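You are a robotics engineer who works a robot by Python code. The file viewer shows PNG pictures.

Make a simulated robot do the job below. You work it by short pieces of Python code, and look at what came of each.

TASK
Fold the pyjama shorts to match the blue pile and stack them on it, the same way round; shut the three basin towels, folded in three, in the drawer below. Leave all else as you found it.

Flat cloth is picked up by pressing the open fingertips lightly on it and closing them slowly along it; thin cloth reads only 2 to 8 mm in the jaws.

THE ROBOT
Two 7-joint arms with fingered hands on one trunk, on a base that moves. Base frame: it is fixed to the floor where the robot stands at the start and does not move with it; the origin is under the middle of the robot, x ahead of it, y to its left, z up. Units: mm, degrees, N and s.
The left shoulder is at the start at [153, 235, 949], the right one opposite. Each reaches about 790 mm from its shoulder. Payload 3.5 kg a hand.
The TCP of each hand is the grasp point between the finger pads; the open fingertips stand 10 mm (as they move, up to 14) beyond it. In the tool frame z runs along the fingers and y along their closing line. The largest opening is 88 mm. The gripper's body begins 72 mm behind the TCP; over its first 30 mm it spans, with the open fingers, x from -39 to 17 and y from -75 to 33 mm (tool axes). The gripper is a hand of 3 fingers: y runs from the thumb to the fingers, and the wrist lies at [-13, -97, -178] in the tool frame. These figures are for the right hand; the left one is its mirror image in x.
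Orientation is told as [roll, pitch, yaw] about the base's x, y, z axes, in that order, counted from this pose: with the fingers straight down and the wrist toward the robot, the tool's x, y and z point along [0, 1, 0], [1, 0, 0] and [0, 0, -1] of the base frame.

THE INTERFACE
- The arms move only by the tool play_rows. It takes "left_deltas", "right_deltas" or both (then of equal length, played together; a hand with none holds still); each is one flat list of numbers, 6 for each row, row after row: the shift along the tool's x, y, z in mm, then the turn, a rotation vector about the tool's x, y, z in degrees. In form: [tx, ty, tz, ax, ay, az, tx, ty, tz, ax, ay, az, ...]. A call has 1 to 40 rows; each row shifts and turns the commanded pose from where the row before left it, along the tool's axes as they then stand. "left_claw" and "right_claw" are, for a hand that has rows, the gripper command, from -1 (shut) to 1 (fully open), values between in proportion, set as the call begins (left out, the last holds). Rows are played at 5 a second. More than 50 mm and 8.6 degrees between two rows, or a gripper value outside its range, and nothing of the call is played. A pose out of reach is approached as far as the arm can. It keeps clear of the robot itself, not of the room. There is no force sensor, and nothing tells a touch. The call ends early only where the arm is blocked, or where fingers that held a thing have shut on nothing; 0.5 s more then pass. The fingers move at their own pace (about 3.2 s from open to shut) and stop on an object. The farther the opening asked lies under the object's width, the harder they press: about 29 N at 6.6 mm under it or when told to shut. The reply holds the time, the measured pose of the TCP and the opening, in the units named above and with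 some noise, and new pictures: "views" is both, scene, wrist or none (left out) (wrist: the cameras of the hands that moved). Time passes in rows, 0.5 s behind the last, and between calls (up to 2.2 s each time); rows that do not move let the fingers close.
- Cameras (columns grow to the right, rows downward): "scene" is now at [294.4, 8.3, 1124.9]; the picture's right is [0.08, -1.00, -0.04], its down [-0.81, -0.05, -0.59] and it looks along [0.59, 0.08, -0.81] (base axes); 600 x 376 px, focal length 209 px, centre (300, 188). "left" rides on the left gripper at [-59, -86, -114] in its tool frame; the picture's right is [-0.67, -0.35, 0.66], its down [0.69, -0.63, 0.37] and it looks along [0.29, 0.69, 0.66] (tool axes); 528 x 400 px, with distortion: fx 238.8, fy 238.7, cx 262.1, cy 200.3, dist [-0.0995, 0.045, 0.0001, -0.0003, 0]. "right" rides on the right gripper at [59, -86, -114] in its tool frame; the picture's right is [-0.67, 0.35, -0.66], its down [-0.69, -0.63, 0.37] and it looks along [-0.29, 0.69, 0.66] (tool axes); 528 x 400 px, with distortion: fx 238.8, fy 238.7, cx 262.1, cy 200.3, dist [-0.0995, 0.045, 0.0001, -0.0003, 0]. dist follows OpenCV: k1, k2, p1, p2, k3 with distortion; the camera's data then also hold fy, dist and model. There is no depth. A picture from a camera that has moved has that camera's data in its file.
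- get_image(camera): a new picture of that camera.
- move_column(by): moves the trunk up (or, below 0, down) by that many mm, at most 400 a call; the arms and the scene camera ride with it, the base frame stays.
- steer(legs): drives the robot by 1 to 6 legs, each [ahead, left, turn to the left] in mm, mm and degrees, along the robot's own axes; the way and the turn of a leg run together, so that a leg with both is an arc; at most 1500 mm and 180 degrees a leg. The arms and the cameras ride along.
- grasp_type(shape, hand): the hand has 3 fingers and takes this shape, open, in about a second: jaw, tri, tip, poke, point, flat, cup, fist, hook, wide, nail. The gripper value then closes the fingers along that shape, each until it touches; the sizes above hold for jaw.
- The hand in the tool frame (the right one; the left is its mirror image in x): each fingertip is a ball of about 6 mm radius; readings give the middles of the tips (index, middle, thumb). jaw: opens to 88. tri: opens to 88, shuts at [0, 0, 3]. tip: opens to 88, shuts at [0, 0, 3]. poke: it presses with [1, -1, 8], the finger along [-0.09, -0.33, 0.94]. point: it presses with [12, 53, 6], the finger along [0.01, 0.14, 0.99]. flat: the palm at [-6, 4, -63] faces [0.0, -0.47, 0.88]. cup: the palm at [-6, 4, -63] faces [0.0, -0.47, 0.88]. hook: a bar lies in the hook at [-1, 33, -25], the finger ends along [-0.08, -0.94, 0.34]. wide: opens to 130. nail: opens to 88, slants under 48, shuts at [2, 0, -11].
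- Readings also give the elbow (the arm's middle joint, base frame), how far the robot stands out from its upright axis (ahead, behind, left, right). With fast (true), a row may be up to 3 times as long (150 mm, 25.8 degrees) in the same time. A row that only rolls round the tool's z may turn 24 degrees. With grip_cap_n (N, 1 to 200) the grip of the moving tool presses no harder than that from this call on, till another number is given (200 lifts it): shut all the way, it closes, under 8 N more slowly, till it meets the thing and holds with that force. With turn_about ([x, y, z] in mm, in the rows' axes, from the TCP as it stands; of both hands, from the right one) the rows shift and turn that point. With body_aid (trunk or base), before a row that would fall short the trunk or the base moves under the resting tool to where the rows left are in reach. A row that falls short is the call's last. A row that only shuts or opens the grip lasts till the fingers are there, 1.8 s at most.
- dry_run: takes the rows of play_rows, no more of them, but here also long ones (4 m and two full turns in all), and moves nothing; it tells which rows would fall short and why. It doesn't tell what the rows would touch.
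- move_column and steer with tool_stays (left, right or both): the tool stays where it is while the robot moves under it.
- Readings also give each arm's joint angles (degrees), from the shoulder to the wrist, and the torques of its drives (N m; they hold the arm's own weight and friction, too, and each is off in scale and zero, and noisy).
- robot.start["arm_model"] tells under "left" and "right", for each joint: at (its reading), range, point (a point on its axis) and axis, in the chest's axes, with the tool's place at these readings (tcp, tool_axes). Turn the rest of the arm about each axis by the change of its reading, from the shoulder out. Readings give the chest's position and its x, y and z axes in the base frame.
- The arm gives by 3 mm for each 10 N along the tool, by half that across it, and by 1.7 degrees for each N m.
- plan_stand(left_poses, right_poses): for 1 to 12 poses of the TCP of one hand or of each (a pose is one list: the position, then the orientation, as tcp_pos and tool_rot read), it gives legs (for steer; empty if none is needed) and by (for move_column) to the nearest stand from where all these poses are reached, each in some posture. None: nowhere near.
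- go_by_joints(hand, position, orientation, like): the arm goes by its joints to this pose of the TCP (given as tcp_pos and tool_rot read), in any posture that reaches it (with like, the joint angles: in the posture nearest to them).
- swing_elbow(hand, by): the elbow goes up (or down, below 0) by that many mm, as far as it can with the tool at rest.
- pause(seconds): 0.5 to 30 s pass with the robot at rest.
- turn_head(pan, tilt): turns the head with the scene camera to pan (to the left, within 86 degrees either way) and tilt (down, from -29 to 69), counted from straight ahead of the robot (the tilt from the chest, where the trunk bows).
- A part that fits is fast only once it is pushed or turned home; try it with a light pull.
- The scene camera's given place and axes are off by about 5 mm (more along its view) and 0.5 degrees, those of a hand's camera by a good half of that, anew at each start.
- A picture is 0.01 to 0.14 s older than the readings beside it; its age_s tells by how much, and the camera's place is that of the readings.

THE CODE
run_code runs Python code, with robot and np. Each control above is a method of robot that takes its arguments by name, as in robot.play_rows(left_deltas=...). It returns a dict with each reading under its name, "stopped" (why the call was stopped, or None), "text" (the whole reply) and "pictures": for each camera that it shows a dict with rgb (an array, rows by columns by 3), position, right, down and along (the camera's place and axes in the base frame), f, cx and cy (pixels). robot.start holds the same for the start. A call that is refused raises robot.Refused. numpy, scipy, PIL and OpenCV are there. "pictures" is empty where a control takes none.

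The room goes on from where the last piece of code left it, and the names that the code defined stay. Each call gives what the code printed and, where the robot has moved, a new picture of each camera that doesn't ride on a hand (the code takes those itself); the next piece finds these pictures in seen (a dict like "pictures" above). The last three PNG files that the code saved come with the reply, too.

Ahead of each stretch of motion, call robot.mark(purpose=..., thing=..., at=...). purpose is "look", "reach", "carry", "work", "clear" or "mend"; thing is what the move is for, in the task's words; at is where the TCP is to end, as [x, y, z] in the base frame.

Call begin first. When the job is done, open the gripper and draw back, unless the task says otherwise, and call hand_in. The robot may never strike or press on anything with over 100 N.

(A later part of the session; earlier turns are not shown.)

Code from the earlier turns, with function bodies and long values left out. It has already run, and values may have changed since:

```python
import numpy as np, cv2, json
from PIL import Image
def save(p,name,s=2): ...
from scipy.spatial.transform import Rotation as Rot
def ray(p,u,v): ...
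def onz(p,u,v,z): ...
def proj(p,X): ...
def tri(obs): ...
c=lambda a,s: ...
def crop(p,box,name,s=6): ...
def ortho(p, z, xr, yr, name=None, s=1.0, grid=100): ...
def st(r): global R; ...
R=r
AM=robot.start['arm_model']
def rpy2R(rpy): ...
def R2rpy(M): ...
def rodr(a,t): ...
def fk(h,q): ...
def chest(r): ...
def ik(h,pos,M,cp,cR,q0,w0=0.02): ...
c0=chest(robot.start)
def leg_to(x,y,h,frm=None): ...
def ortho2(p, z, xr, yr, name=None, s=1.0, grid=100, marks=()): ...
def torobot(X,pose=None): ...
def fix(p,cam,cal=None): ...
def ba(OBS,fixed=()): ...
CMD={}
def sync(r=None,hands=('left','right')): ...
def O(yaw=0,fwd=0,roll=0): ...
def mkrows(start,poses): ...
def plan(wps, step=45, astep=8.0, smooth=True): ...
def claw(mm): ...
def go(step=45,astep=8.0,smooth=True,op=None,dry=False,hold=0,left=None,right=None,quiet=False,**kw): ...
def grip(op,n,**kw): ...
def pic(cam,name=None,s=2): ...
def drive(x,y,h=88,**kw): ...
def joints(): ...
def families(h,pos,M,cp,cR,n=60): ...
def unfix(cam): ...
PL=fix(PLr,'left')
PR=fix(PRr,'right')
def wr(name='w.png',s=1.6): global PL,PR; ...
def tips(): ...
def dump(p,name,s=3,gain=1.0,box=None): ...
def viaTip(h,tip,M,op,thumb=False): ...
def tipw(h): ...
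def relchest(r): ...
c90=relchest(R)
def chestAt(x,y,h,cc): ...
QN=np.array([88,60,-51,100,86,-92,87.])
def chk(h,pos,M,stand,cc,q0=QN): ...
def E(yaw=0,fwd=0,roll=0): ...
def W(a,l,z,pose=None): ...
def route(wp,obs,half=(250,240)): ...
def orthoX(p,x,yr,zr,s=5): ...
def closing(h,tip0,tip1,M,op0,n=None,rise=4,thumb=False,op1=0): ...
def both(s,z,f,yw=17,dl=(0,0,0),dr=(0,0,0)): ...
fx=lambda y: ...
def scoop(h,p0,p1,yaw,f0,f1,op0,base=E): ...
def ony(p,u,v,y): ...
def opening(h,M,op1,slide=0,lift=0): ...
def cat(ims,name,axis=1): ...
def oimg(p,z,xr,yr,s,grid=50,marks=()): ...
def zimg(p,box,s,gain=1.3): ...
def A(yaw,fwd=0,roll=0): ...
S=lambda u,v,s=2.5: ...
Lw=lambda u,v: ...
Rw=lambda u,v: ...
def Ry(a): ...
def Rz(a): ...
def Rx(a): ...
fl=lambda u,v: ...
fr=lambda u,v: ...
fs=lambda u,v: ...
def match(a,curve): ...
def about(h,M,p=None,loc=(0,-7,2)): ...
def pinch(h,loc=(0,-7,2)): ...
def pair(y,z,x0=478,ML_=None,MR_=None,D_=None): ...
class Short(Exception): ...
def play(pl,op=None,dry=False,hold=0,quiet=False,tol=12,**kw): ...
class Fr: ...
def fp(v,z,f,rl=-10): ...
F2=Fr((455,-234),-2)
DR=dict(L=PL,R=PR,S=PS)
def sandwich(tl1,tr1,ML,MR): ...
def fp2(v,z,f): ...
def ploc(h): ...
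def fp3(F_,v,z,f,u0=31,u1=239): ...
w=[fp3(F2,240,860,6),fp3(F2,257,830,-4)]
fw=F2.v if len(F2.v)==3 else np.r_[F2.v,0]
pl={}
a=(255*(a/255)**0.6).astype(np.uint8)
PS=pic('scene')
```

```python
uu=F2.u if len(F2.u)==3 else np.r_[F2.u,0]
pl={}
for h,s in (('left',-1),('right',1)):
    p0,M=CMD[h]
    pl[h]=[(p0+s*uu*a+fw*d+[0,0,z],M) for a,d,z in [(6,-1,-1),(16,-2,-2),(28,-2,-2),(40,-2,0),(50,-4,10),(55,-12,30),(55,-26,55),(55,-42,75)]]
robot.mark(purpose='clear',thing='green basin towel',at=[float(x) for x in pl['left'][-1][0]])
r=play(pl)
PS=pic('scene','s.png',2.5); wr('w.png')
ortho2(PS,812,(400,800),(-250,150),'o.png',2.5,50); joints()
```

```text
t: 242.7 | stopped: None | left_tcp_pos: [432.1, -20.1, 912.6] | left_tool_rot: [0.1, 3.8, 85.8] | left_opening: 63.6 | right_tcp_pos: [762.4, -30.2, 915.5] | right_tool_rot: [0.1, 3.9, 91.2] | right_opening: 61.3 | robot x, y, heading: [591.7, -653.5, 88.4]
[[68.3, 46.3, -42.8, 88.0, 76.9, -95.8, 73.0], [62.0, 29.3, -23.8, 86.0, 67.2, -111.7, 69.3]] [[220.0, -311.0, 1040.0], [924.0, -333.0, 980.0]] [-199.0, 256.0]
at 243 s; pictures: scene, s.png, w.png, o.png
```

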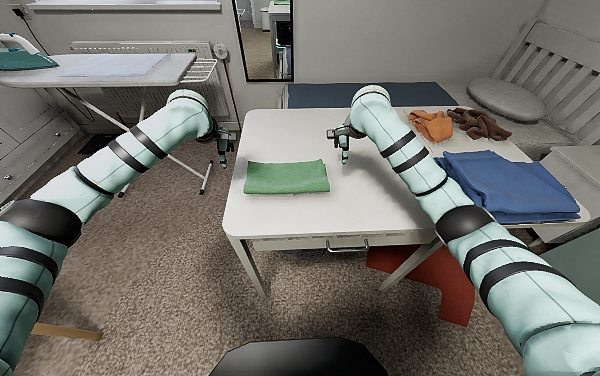

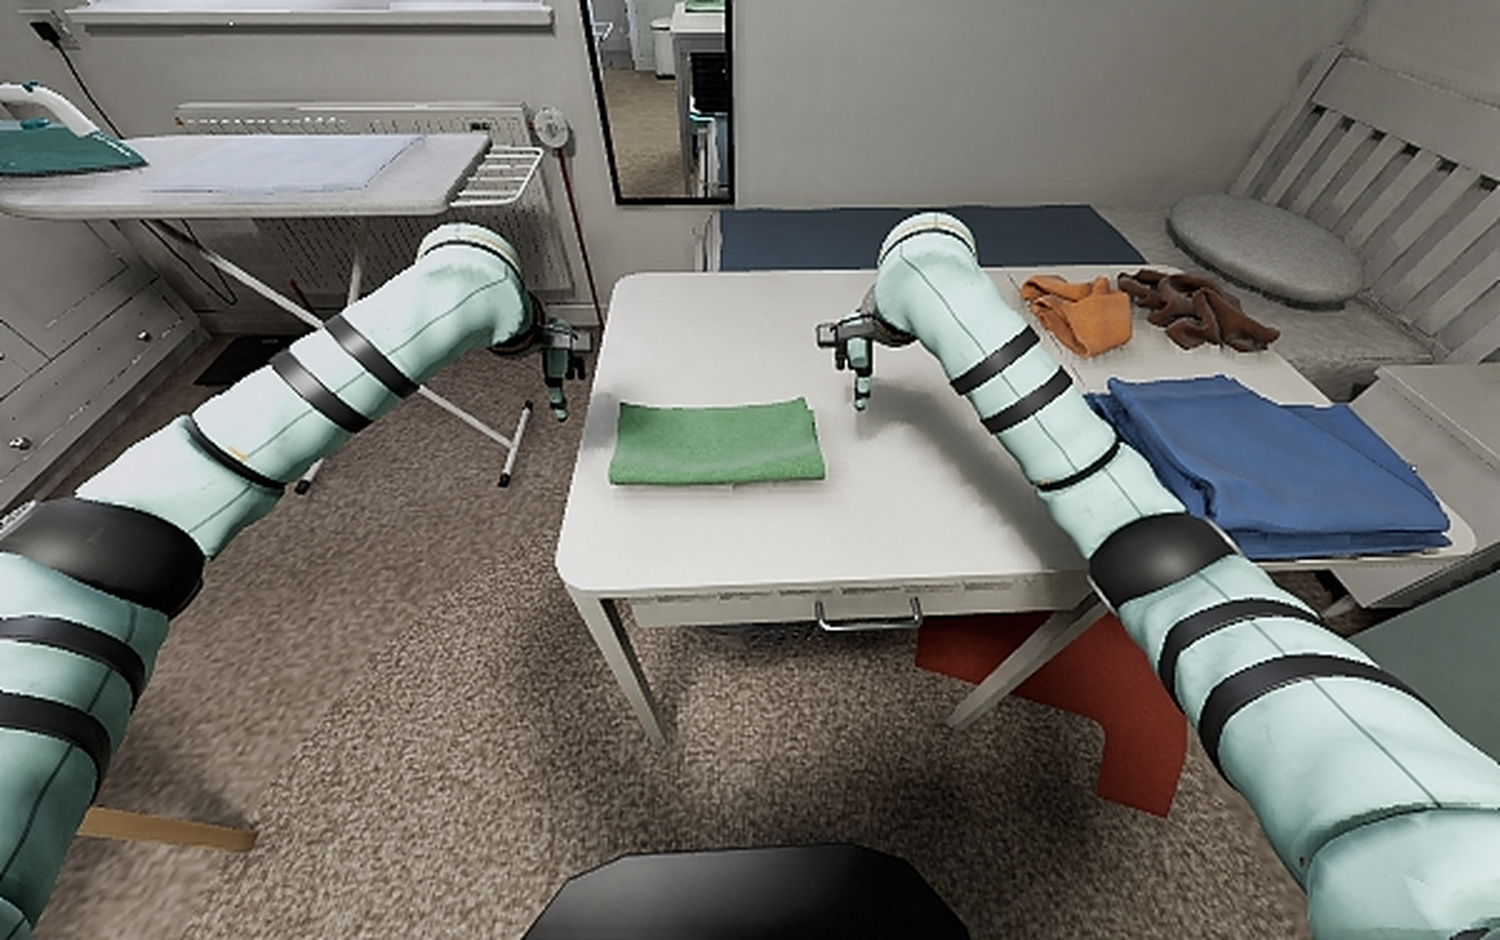

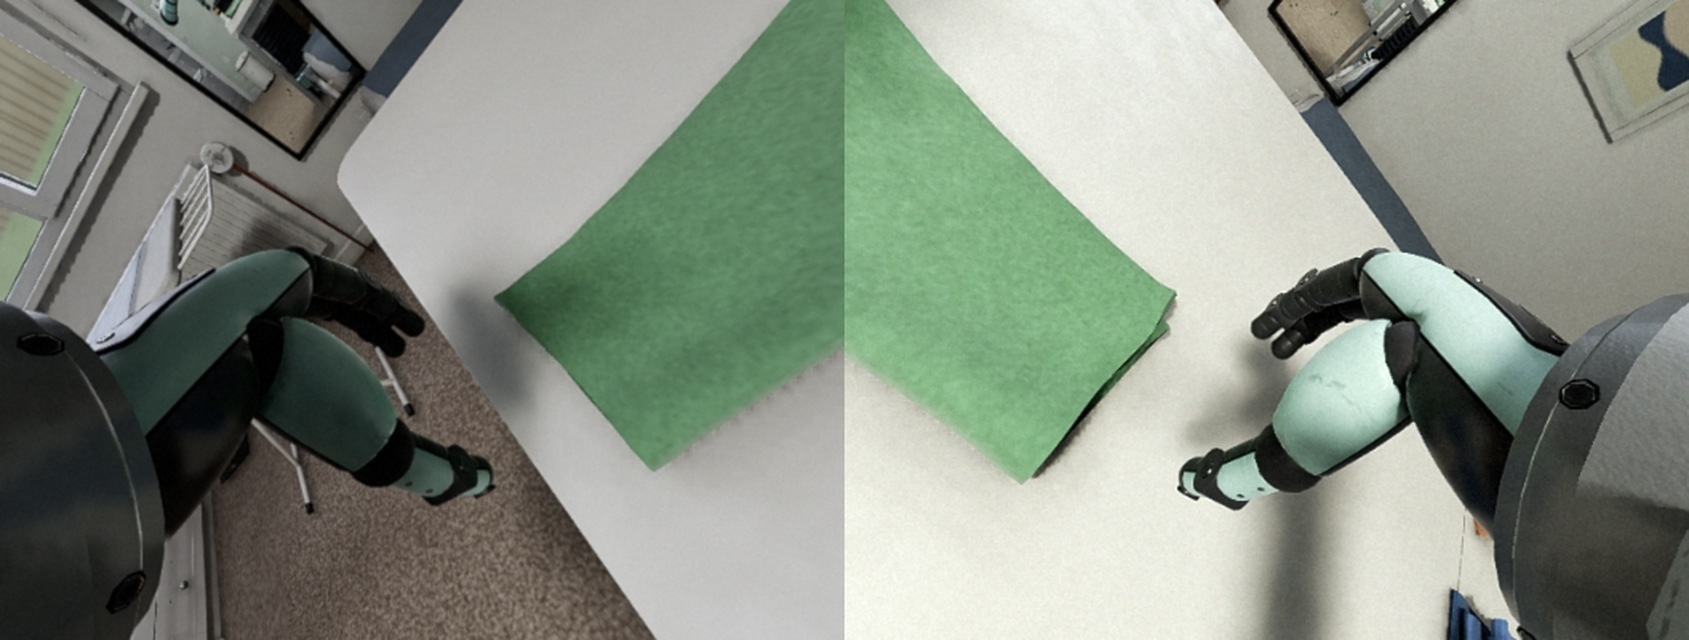

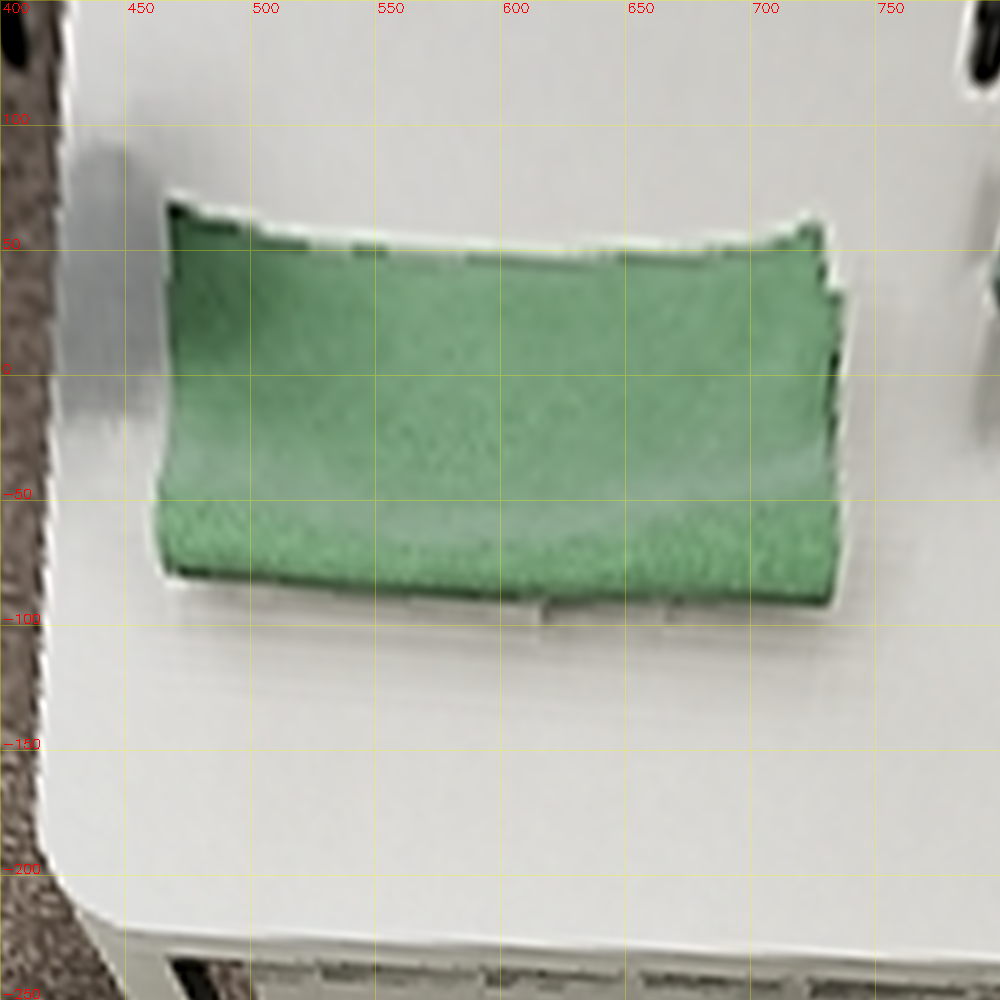

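```python
print(tri([Lw(495,298),S(621,402)]),tri([Rw(1174,289),S(804,398)]),tri([Rw(1168,329),S(815,413)]))
print(tri([Lw(655,470),S(610,470)]),tri([Rw(1025,484),S(824,466)]))
dump(PS,'d.png',7,1.0,(220,140,450,270))
print(DR.keys() if isinstance(DR,dict) else DR)
im=np.hstack([DR[k]['rgb'] for k in DR if k in('L','R')]); Image.fromarray(im.astype(np.uint8)).resize((int(im.shape[1]*1.6),int(im.shape[0]*1.6)),Image.LANCZOS).save('dr.png')
Image.fromarray(PR['rgb'][150:330,90:240].astype(np.uint8)).resize((900,1080),Image.LANCZOS).save('z.png')
```

```text
(array([469.8,  58.9, 820. ]), [1.4, 1.4]) (array([723.6,  45.7, 825. ]), [3.0, 3.0]) (array([740.2,  34. , 804.6]), [1.9, 1.9])
(array([469.6, -82.2, 841. ]), [2.5, 2.5]) (array([730. , -91.7, 836.5]), [0.8, 0.8])
dict_keys(['L', 'R', 'S'])
at 243 s; pictures: d.png, dr.png, z.png
```

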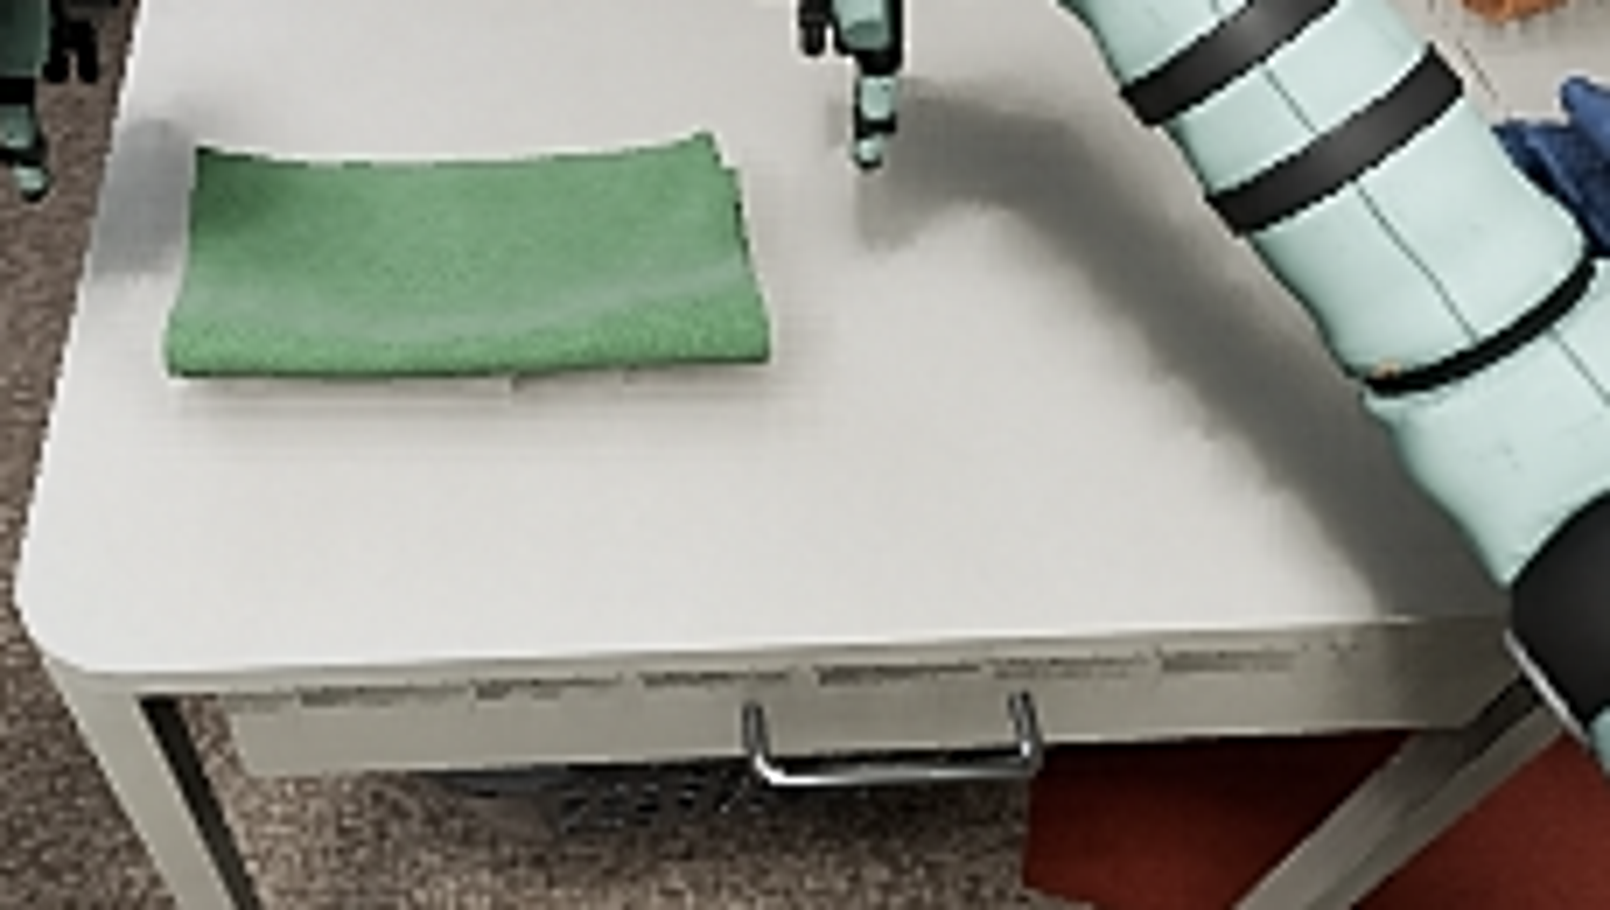

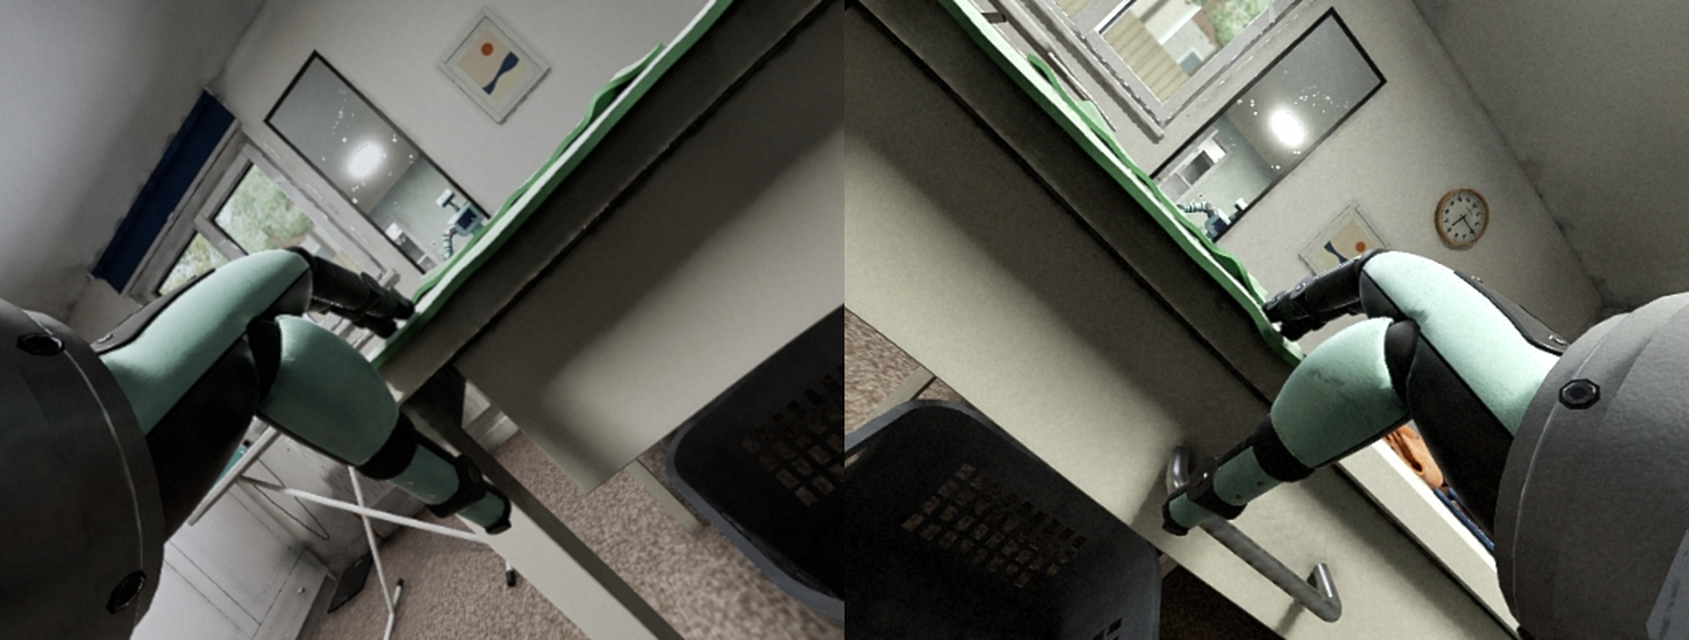

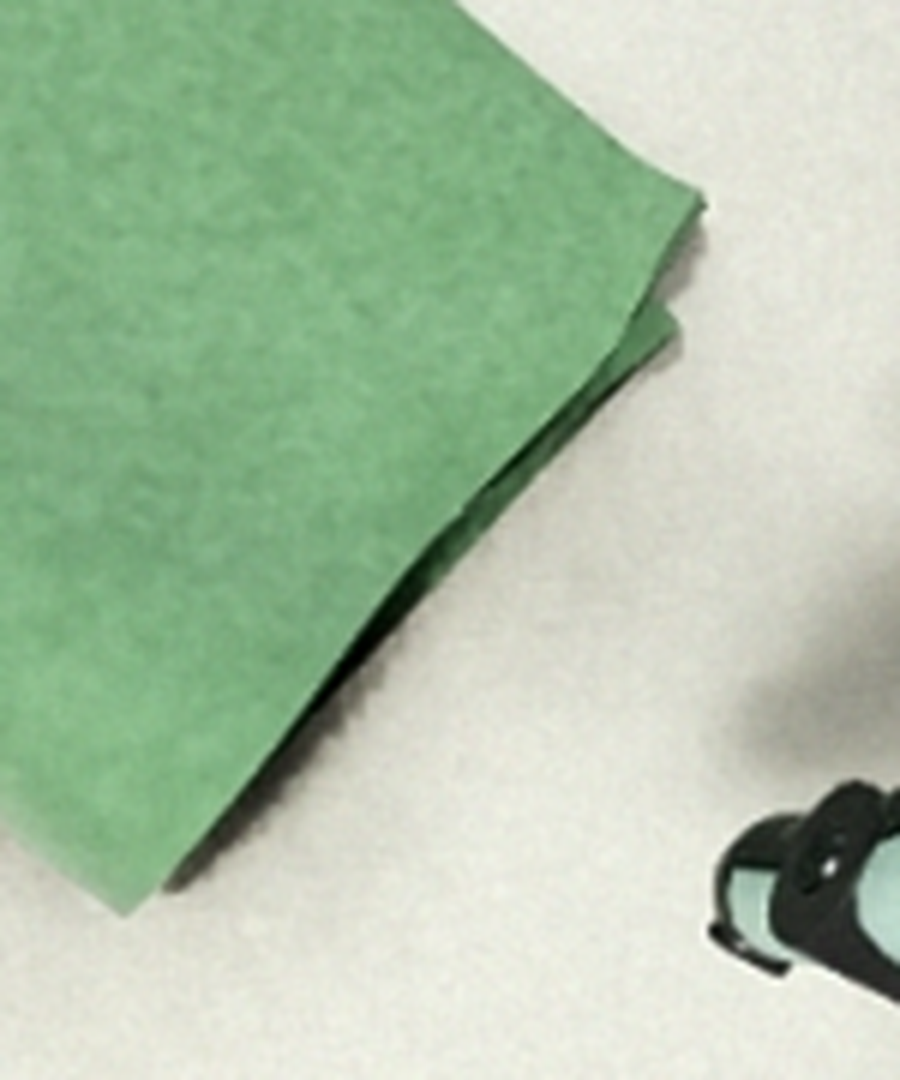

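```python
Sd=lambda u,v,s=7,o=(220,140):(PS,o[0]+c(u,s),o[1]+c(v,s))
DRr=lambda u,v:(DR['R'],c(u,1.6)-528,c(v,1.6)); DRl=lambda u,v:(DR['L'],c(u,1.6),c(v,1.6))
print('right bend',tri([DRr(1333,612),Sd(1029,765)]))
print('right post',tri([DRr(1321,571),Sd(1020,699)]))
print('left post',tri([DRr(1182,455),Sd(752,710)]))
print('front bottom-left',tri([DRl(587,494),Sd(248,776)]))
for nm,ob in dict(bend=Sd(1029,765),lbend=Sd(768,775),mid=Sd(900,774),fbr=Sd(1462,725),fbl=Sd(248,776)).items(): print(nm,onz(*ob,716).round(),onz(*ob,665).round())
print(c0,c90,QN); print({k:R[k] for k in R if 'chest' in k or 'stands' in k or 'out' in k})
```

```text
right bend (array([ 829.2, -248.6,  719.1]), [0.4, 0.4])
right post (array([ 834.2, -218.2,  718.8]), [0.2, 0.2])
left post (array([ 714.7, -215.2,  720.7]), [0.8, 0.8])
front bottom-left (array([ 484.1, -204. ,  667.6]), [0.8, 0.8])
bend [ 831. -248.  716.] [ 850. -227.  665.]
lbend [ 717. -243.  716.] [ 726. -222.  665.]
mid [ 774. -247.  716.] [ 788. -226.  665.]
fbr [1028. -245.  716.] [1064. -224.  665.]
fbl [ 494. -225.  716.] [ 484. -203.  665.]
(array([ 95.6,  -0.3, 955.9]), array([[ 0.91,  0.  ,  0.41],
       [ 0.  ,  1.  , -0.  ],
       [-0.41,  0.  ,  0.91]])) (array([  45.34,    0.1 , 1063.2 ]), array([[ 0.97, -0.  ,  0.25],
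       [ 0.  ,  1.  ,  0.  ],
       [-0.25, -0.  ,  0.97]])) [ 88.  60. -51. 100.  86. -92.  87.]
{"left joints allow a turn about the tool's z of": [90.0, -80.0], "right joints allow a turn about the tool's z of": [100.0, -90.0], 'stands out': [700.0, 260.0, 460.0, 400.0], 'chest position': [593.1, -630.1, 1120.4], 'chest axes': [[0.0333, 0.9838, -0.1762], [-0.9994, 0.0338, -0.0003], [0.0057, 0.1761, 0.9844]]}
at 243 s; pictures: none, as the robot has not moved
```

```python
def chestNow():
    x,y,h=R['robot x, y, heading']; Z=Rot.from_euler('z',h,degrees=True).as_matrix()
    return (Z.T@(np.array(R['chest position'])-[x,y,0]), Z.T@np.array(R['chest axes']).T)
c140=chestNow(); print(c140)
HB=np.array([772,-246.6,719.5]); DV=np.array([np.cos(np.radians(88)),np.sin(np.radians(88)),0])
for stand in [(620,-850,88),(640,-820,88)]:
    print(stand)
    q=np.array(R['right_joint angles'])
    for d in (0,150,300,350): q=chk('right',HB-DV*d,O(0,55),stand,c140,q)
    for h,x in (('left',520),('right',690)):
        q=np.array(R[h+'_joint angles'])
        q=chk(h,[x,-85,815],O(0,35),stand,c140,q)
        q=chk(h,[x+40,-300,850],O(0,30),stand,c140,q)
        q=chk(h,[x+40,-440,700],O(0,0),stand,c140,q)
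```

```text
(array([  23.43,   -0.75, 1120.4 ]), array([[ 0.98,  0.01,  0.18],
       [-0.01,  1.  , -0.  ],
       [-0.18, -0.  ,  0.98]]))
(620, -850, 88)
right [ 772. -247.  720.] err 0 [ 52.  30. -85.  71. -30. -81. 152.] elb [ 961. -582.  918.] wr [ 778. -448.  742.]
right [ 767. -397.  720.] err 0 [  36.   38.  -85.   98.  -34. -100.  147.] elb [1012. -658.  888.] wr [ 772. -598.  742.]
right [ 762. -546.  720.] err 0 [  20.   39.  -91.  109.  -44. -115.  148.] elb [1027. -746.  865.] wr [ 767. -748.  742.]
right [ 760. -596.  720.] err 0 [  14.   39.  -94.  110.  -48. -120.  149.] elb [1026. -777.  860.] wr [ 765. -798.  742.]
left [520 -85 815] err 0 [ 67.  26. -60.  52.  -2. -42.  98.] elb [ 348. -497.  982.] wr [ 501. -266.  905.]
left [ 560 -300  850] err 0 [ 42.  31. -49. 113.  12. -93.  95.] elb [ 282. -584.  900.] wr [ 541. -472.  955.]
left [ 560 -440  700] err 0 [  27.   27.  -53.  113.   28. -101.   96.] elb [ 284. -657.  853.] wr [ 544. -536.  878.]
right [690 -85 815] err 0 [ 75.   8. -61.  30.  -7. -39. 102.] elb [ 822. -509.  996.] wr [ 696. -267.  905.]
right [ 730 -300  850] err 0 [ 43.  32. -48. 112.  12. -90.  93.] elb [ 983. -611.  902.] wr [ 737. -473.  956.]
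right [ 730 -440  700] err 0 [ 28.  30. -52. 114.  29. -98.  94.] elb [ 986. -684.  860.] wr [ 739. -537.  878.]
(640, -820, 88)
right [ 772. -247.  720.] err 0 [ 50.  30. -85.  77. -29. -87. 150.] elb [ 982. -561.  909.] wr [ 778. -448.  742.]
right [ 767. -397.  720.] err 0 [  34.   35.  -86.  100.  -34. -105.  146.] elb [1023. -639.  876.] wr [ 772. -598.  742.]
right [ 762. -546.  720.] err 0 [  17.   35.  -94.  109.  -45. -120.  147.] elb [1032. -729.  853.] wr [ 767. -748.  742.]
right [ 760. -596.  720.] err 0 [  12.   35.  -97.  108.  -49. -124.  149.] elb [1030. -762.  849.] wr [ 765. -798.  742.]
left [520 -85 815] err 0 [ 61.  32. -56.  66.  -1. -48.  96.] elb [ 326. -485.  967.] wr [ 501. -266.  905.]
left [ 560 -300  850] err 0 [ 37.  33. -47. 121.  11. -95.  94.] elb [ 283. -580.  889.] wr [ 541. -472.  955.]
left [ 560 -440  700] err 0 [  21.   30.  -52.  120.   25. -102.   95.] elb [ 285. -658.  849.] wr [ 544. -536.  878.]
right [690 -85 815] err 0 [ 70.  12. -58.  47.  -5. -51. 100.] elb [ 866. -488.  975.] wr [ 696. -267.  905.]
right [ 730 -300  850] err 0 [ 38.  27. -47. 116.   9. -95.  92.] elb [ 983. -600.  879.] wr [ 737. -473.  956.]
right [ 730 -440  700] err 0 [  22.   24.  -51.  117.   24. -103.   93.] elb [ 982. -686.  840.] wr [ 739. -537.  878.]
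at 243 s; pictures: none, as the robot has not moved
```

```python
print(AM['right']['range'],AM['left']['range'])
stand=(630,-830,88)
for f in (45,55,65):
    q=np.array([88,60,-51,100,86,-92,87.])
    for d in (0,300): q=chk('right',HB-DV*d,O(0,f),stand,c140,q)
```

```text
[[-66.0, 170.0], [-23.0, 147.0], [-147.0, 147.0], [2.0, 144.0], [-164.0, 164.0], [-164.0, 164.0], [-172.0, 172.0]] [[-66.0, 170.0], [-23.0, 147.0], [-147.0, 147.0], [2.0, 144.0], [-164.0, 164.0], [-164.0, 164.0], [-172.0, 172.0]]
right [ 772. -247.  720.] err 0 [ 60.  34. -94.  82. -11. -85. 149.] elb [ 983. -538.  953.] wr [ 778. -441.  777.]
right [ 762. -546.  720.] err 0 [  25.   39.  -98.  117.  -28. -123.  148.] elb [1036. -701.  870.] wr [ 767. -741.  777.]
right [ 772. -247.  720.] err 0 [  61.   30. -101.   75.  -14.  -95.  162.] elb [ 962. -534.  945.] wr [ 778. -448.  742.]
right [ 762. -546.  720.] err 0 [  27.   36. -103.  109.  -29. -133.  159.] elb [1021. -692.  864.] wr [ 767. -748.  742.]
right [ 772. -247.  720.] err 0 [  56.   25. -100.   64.  -22. -101.  170.] elb [ 943. -549.  920.] wr [ 778. -449.  707.]
right [ 762. -546.  720.] err 0 [  25.   33. -102.  100.  -36. -137.  164.] elb [1010. -703.  854.] wr [ 767. -749.  707.]
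at 243 s; pictures: none, as the robot has not moved
```

```python
MH=O(0,50)
robot.mark(purpose='reach',thing='drawer handle',at=[float(x) for x in HB])
drive(630,-830,88)
pre=HB-MH[:,2]*55+[0,0,3]
wl=[(np.array([480,-200,905.]),O(0,12)),(np.array([505,-170,895.]),O(0,30))]
wrr=[(np.array([788,-275,865.]),O(0,22)),(pre,MH)]
go(left=wl,right=wrr,dry=True)
```

```text
t: 244.8 | stopped: None | left_tcp_pos: [473.4, -195.9, 912.1] | left_tool_rot: [0.1, 3.9, 85.4] | left_opening: 63.6 | right_tcp_pos: [803.9, -208.2, 914.6] | right_tool_rot: [0.1, 4.0, 90.9] | right_opening: 61.3 | robot x, y, heading: [630.2, -837.3, 87.7]
DRY 7 every row is in reach
left fingertips at the last pose, as now bent (base frame): [[511.0, -137.0, 911.0], [497.0, -136.0, 910.0], [504.0, -202.0, 874.0]]
right fingertips at the last pose, as now bent (base frame): [[767.0, -263.0, 784.0], [782.0, -263.0, 784.0], [770.0, -312.0, 728.0]]
at 245 s; pictures: scene
```

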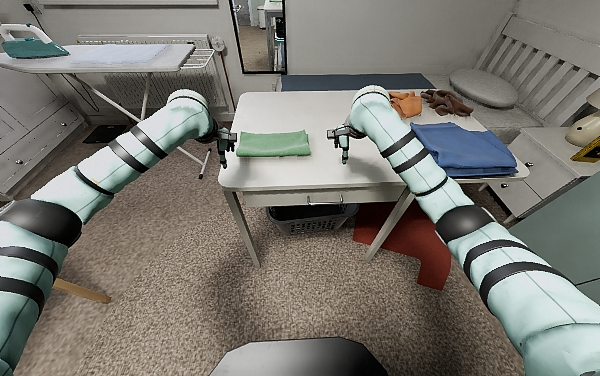

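```python
r=go(left=wl,right=wrr,op={'right':38},step=35)
joints(); PS=pic('scene','s.png',2.5); wr('w.png')
for nm,P_ in dict(bar=HB,l=HB+[-55,2,0],r=HB+[55,-2,0]).items(): print(nm,(proj(PR,P_)+[528,0])*1.6)
```

```text
t: 247.1 | stopped: None | left_tcp_pos: [505.0, -170.5, 894.6] | left_tool_rot: [0.2, -29.9, 87.9] | left_opening: 63.6 | right_tcp_pos: [770.9, -288.9, 758.0] | right_tool_rot: [-0.2, -50.0, 88.1] | right_opening: 36.3 | robot x, y, heading: [630.2, -837.2, 87.7]
[[55.6, 42.4, -46.4, 98.9, 23.5, -74.5, 87.8], [25.7, 28.7, -50.5, 96.7, -43.8, -63.6, 112.3]] [[258.0, -518.0, 976.0], [991.0, -674.0, 854.0]] [-199.0, 256.0]
bar [1171.05  419.86]
l [1083.52  345.12]
r [1246.39  481.97]
at 247 s; pictures: scene, s.png, w.png
```

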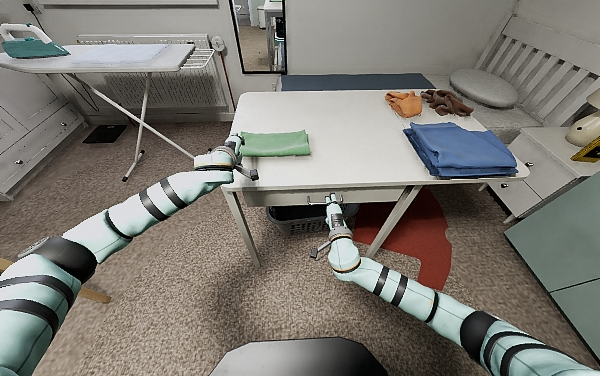

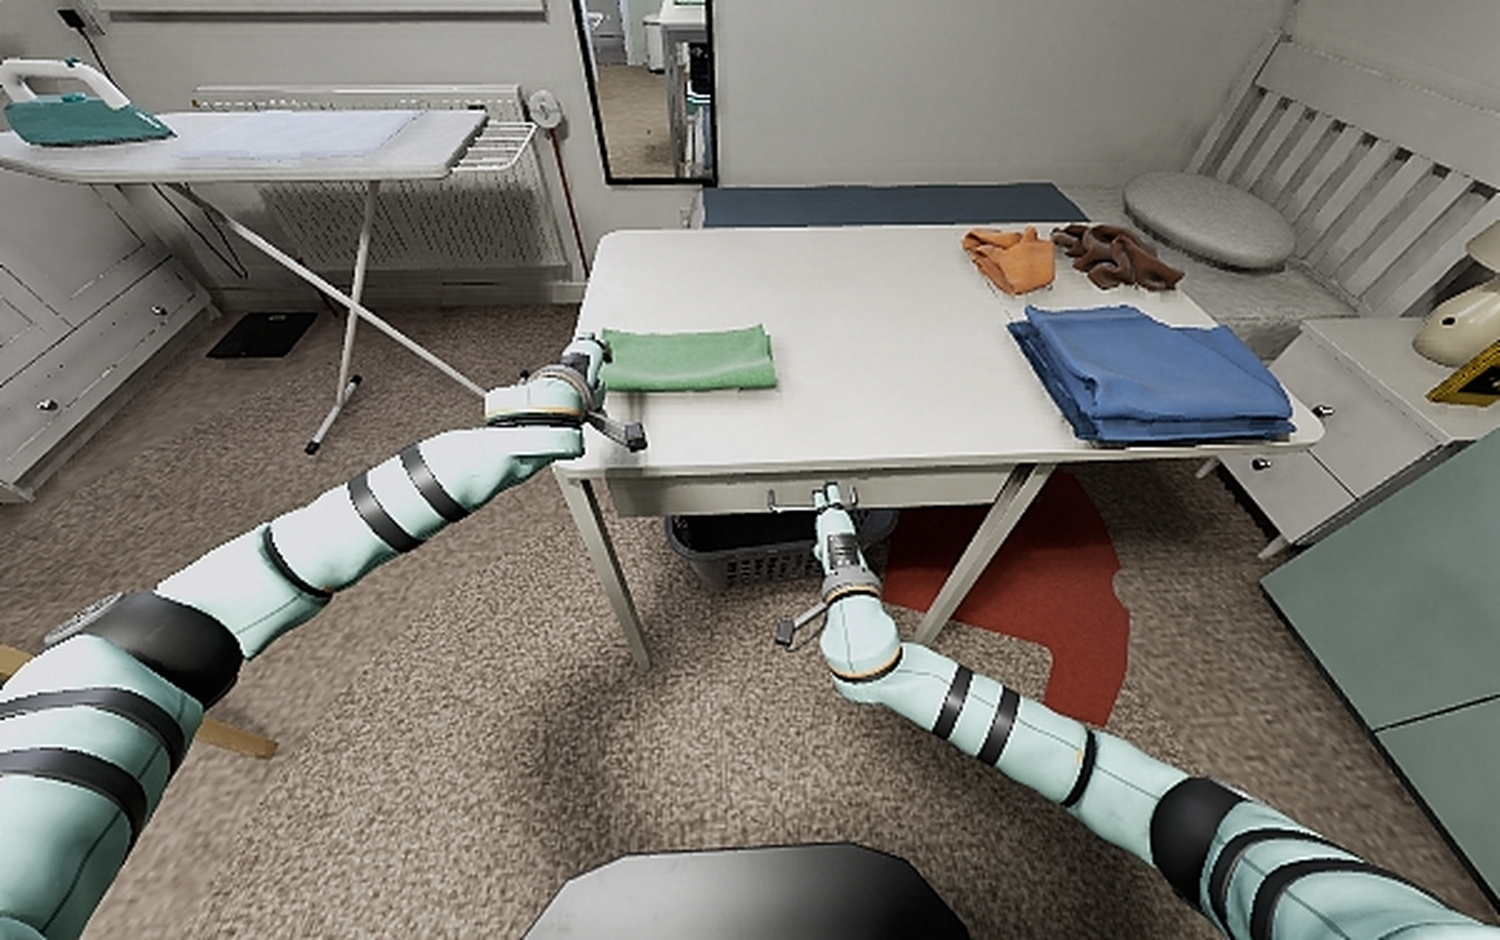

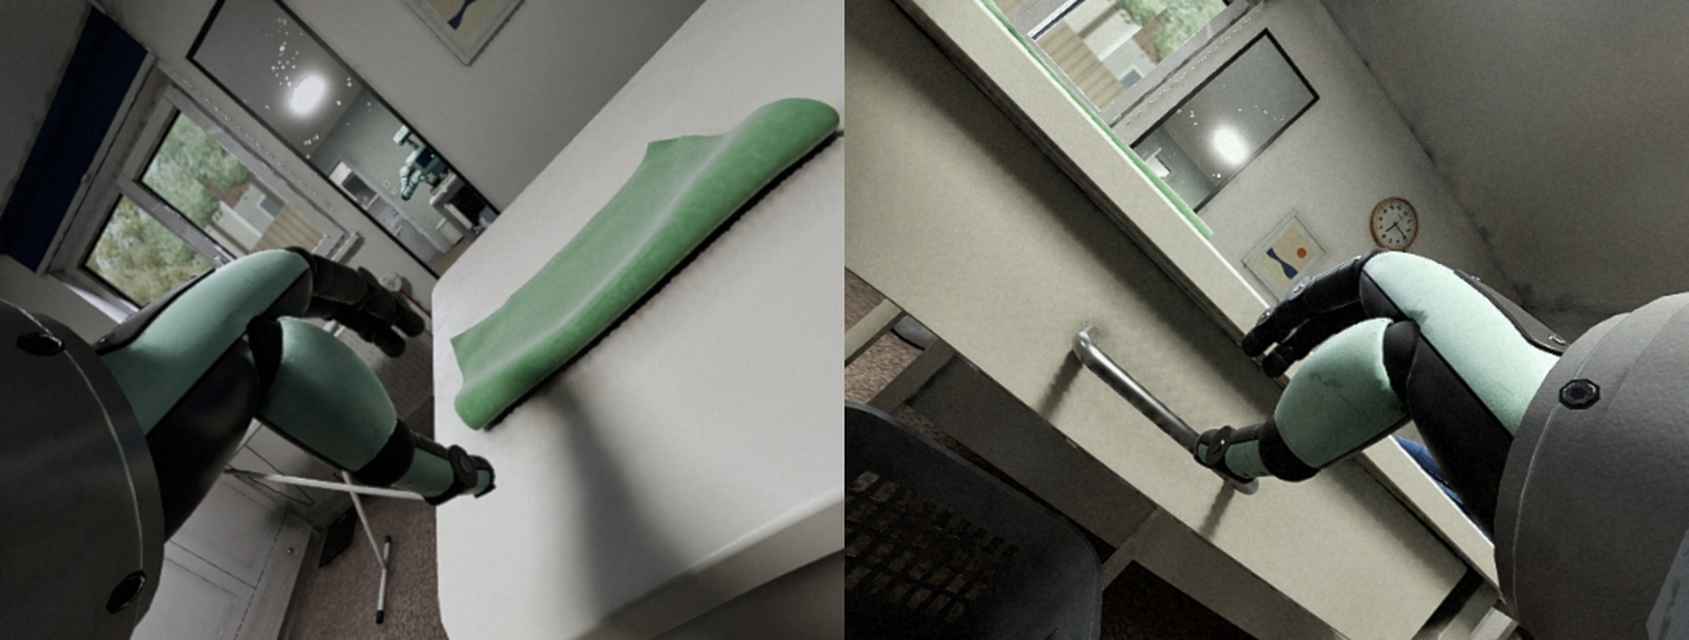

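```python
G=HB+MH[:,2]*4-MH[:,1]*1
r=go(right=[(G,MH)],step=14,hold=1)
r=grip({'right':0},2); tips()
tq=lambda: print([R[k] for k in R if 'right' in k and 'torque' in k])
tq()
robot.mark(purpose='work',thing='drawer',at=[float(x) for x in G-DV*260])
r=play({'right':[(G-DV*d,MH) for d in (3,7,12,19,28,40,55)]}); tips(); tq()
PS=pic('scene'); wr('w.png')
```

```text
t: 248.5 | stopped: None | left_tcp_pos: [504.8, -170.3, 894.6] | left_tool_rot: [0.1, -29.9, 87.9] | left_opening: 63.6 | right_tcp_pos: [772.3, -243.5, 716.8] | right_tool_rot: [-0.2, -50.1, 88.1] | right_opening: 36.3 | robot x, y, heading: [630.2, -837.2, 87.7]
t: 250.4 | stopped: None | left_tcp_pos: [505.1, -169.2, 893.8] | left_tool_rot: [0.2, -29.8, 87.9] | left_opening: 63.6 | right_tcp_pos: [773.0, -242.3, 713.3] | right_tool_rot: [-0.2, -49.9, 88.0] | right_opening: 0.0 | robot x, y, heading: [630.2, -837.2, 87.8]
tips [[-5.1, 36.8, 2.4], [9.8, 36.3, 3.8], [0.3, -37.6, 2.3]] [[4.7, 2.5, 1.3], [-9.1, 1.8, 1.9], [-0.6, -4.1, 1.1]]
[[14.25, 1.03, 5.51, 7.23, -1.59, -1.19, 0.22]]
t: 252.3 | stopped: None | left_tcp_pos: [504.9, -169.3, 893.8] | left_tool_rot: [0.1, -29.8, 87.9] | left_opening: 63.6 | right_tcp_pos: [771.1, -294.1, 712.7] | right_tool_rot: [-0.1, -50.0, 88.0] | right_opening: 0.0 | robot x, y, heading: [630.2, -837.2, 87.8]
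tips [[-5.1, 36.8, 2.4], [9.8, 36.3, 3.8], [0.3, -37.6, 2.3]] [[6.0, 4.3, 2.0], [-11.5, 1.5, 2.1], [-0.4, -2.8, 1.2]]
[[8.21, 1.19, 2.94, 8.23, -1.65, -1.18, 0.21]]
at 252 s; pictures: scene, w.png
```

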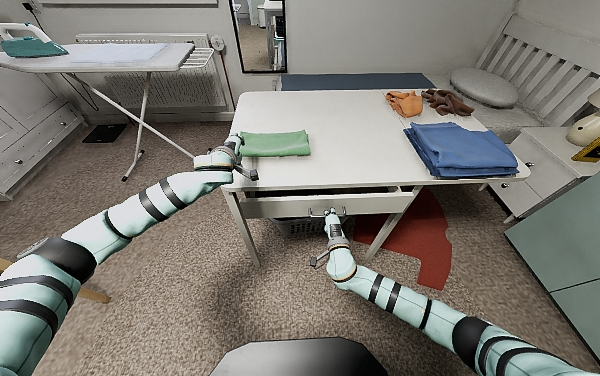

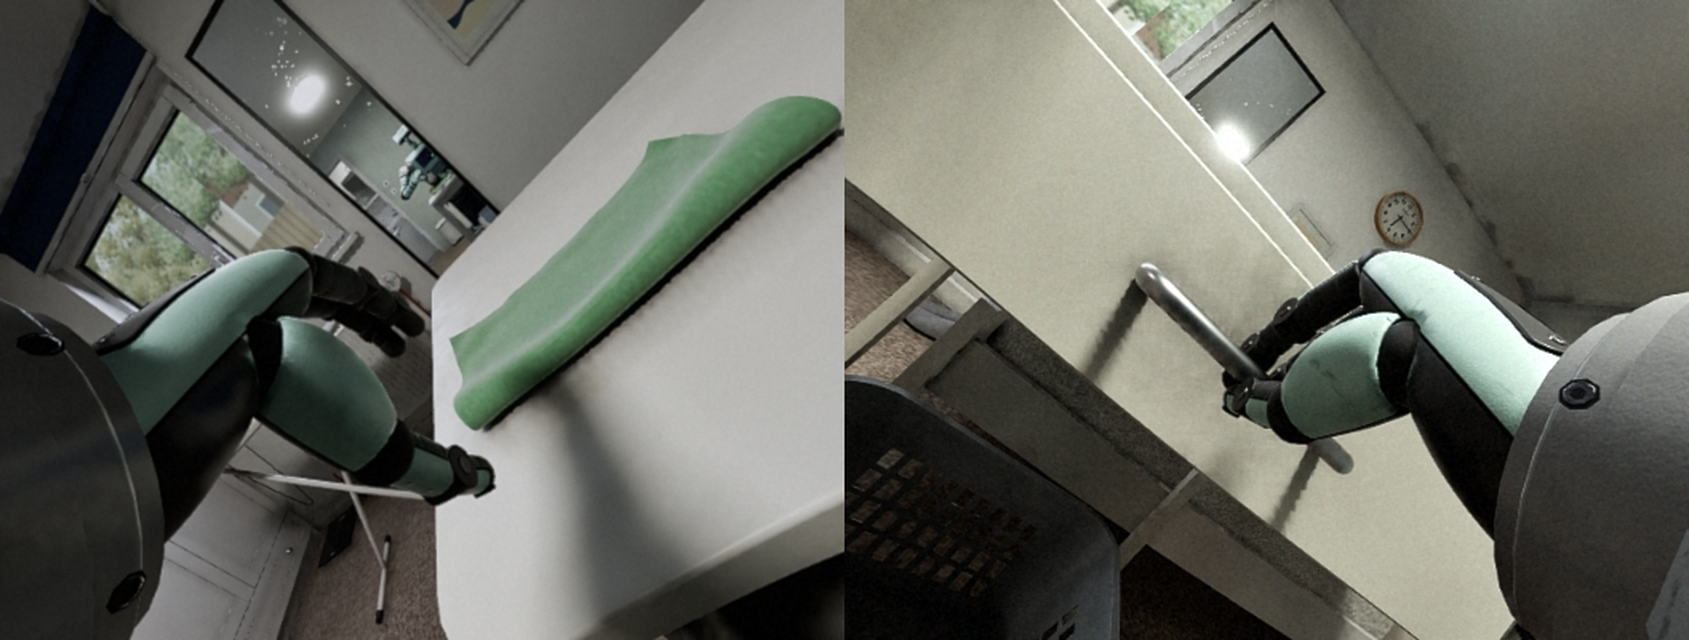

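```python
G2=G+[0,0,-3]
r=play({'right':[(G2-DV*d,MH) for d in (65,85,110,137,164,190,212,230,240)]}); tips(); tq(); joints()
PS=pic('scene','s.png',2.5); wr('w.png')
```

```text
t: 254.2 | stopped: None | left_tcp_pos: [505.3, -169.5, 894.1] | left_tool_rot: [0.2, -29.8, 87.9] | left_opening: 63.6 | right_tcp_pos: [765.8, -456.2, 711.3] | right_tool_rot: [-0.3, -50.1, 88.1] | right_opening: 0.0 | robot x, y, heading: [630.2, -837.2, 87.7]
t: 254.2
left_tcp_pos: [505.3, -169.5, 894.1]
left_tool_rot: [0.2, -29.8, 87.9]
left_opening: 63.6
left_shape: jaw
left_fingertips: [[-5.1, 36.8, 2.4], [9.8, 36.3, 3.8], [0.3, -37.6, 2.3]]
left_joint angles: [55.6, 42.5, -46.3, 99.2, 23.6, -74.7, 87.9]
left_joint torques: [11.81, 4.21, 5.83, 2.32, -0.43, 0.19, -0.01]
left_elbow: [257.0, -518.0, 976.1]
right_tcp_pos: [765.8, -456.2, 711.3]
right_tool_rot: [-0.3, -50.1, 88.1]
right_opening: 0.0
right_shape: jaw
right_fingertips: [[4.4, 5.9, 2.9], 
Traceback (most recent call last):
  File "code94", line 2, in <module>
    r=play({'right':[(G2-DV*d,MH) for d in (65,85,110,137,164,190,212,230,240)]}); tips(); tq(); joints()
  File "code75", line 10, in play
    print(r['text'][:500]); sync(r,list(pl)); raise Short(f'{h} short by {e:.0f}')
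                                              ^^^^^^^^^^^^^^^^^^^^^^^^^^^^^^^^^^^^
Short: right short by 28
at 254 s; pictures: scene
```

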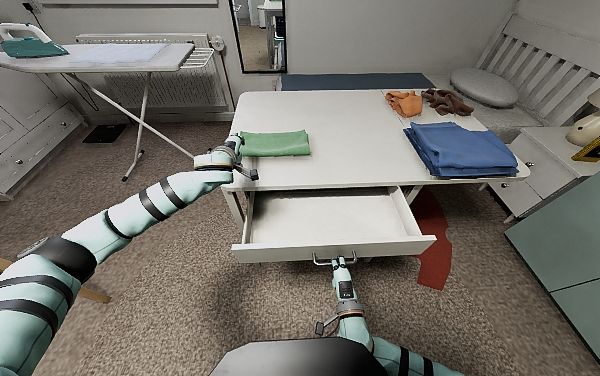

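```python
print(R['text'])
PS=pic('scene','s.png',2.5); wr('w.png')
```

```text
t: 254.2
left_tcp_pos: [505.3, -169.5, 894.1]
left_tool_rot: [0.2, -29.8, 87.9]
left_opening: 63.6
left_shape: jaw
left_fingertips: [[-5.1, 36.8, 2.4], [9.8, 36.3, 3.8], [0.3, -37.6, 2.3]]
left_joint angles: [55.6, 42.5, -46.3, 99.2, 23.6, -74.7, 87.9]
left_joint torques: [11.81, 4.21, 5.83, 2.32, -0.43, 0.19, -0.01]
left_elbow: [257.0, -518.0, 976.1]
right_tcp_pos: [765.8, -456.2, 711.3]
right_tool_rot: [-0.3, -50.1, 88.1]
right_opening: 0.0
right_shape: jaw
right_fingertips: [[4.4, 5.9, 2.9], [-11.5, 1.5, 2.1], [0.0, -2.5, 0.9]]
right_joint angles: [4.3, 31.3, -59.9, 107.5, -62.6, -74.6, 123.4]
right_joint torques: [0.44, -0.15, -1.36, 8.23, -1.66, -0.71, 0.21]
right_elbow: [1007.0, -795.0, 843.0]
right hand out of reach, approached as far as the arm can: row 8 (row 8: the arm would meet the robot's body; short by 12.0 mm and 0.0 degrees)
right joints allow a turn about the tool's z of: [50.0, -200.0]
trunk travel left (down, up): [-199.0, 256.0]
robot x, y, heading: [630.2, -837.2, 87.7]
stands out: [700.0, 260.0, 460.0, 450.0]
chest position: [631.5, -805.5, 1119.9]
chest axes: [[0.0386, 0.9832, -0.1782], [-0.9992, 0.0393, 0.0003], [0.0073, 0.178, 0.984]]
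head pan, tilt: [-3.0, 39.9]
at 254 s; pictures: s.png, w.png
```

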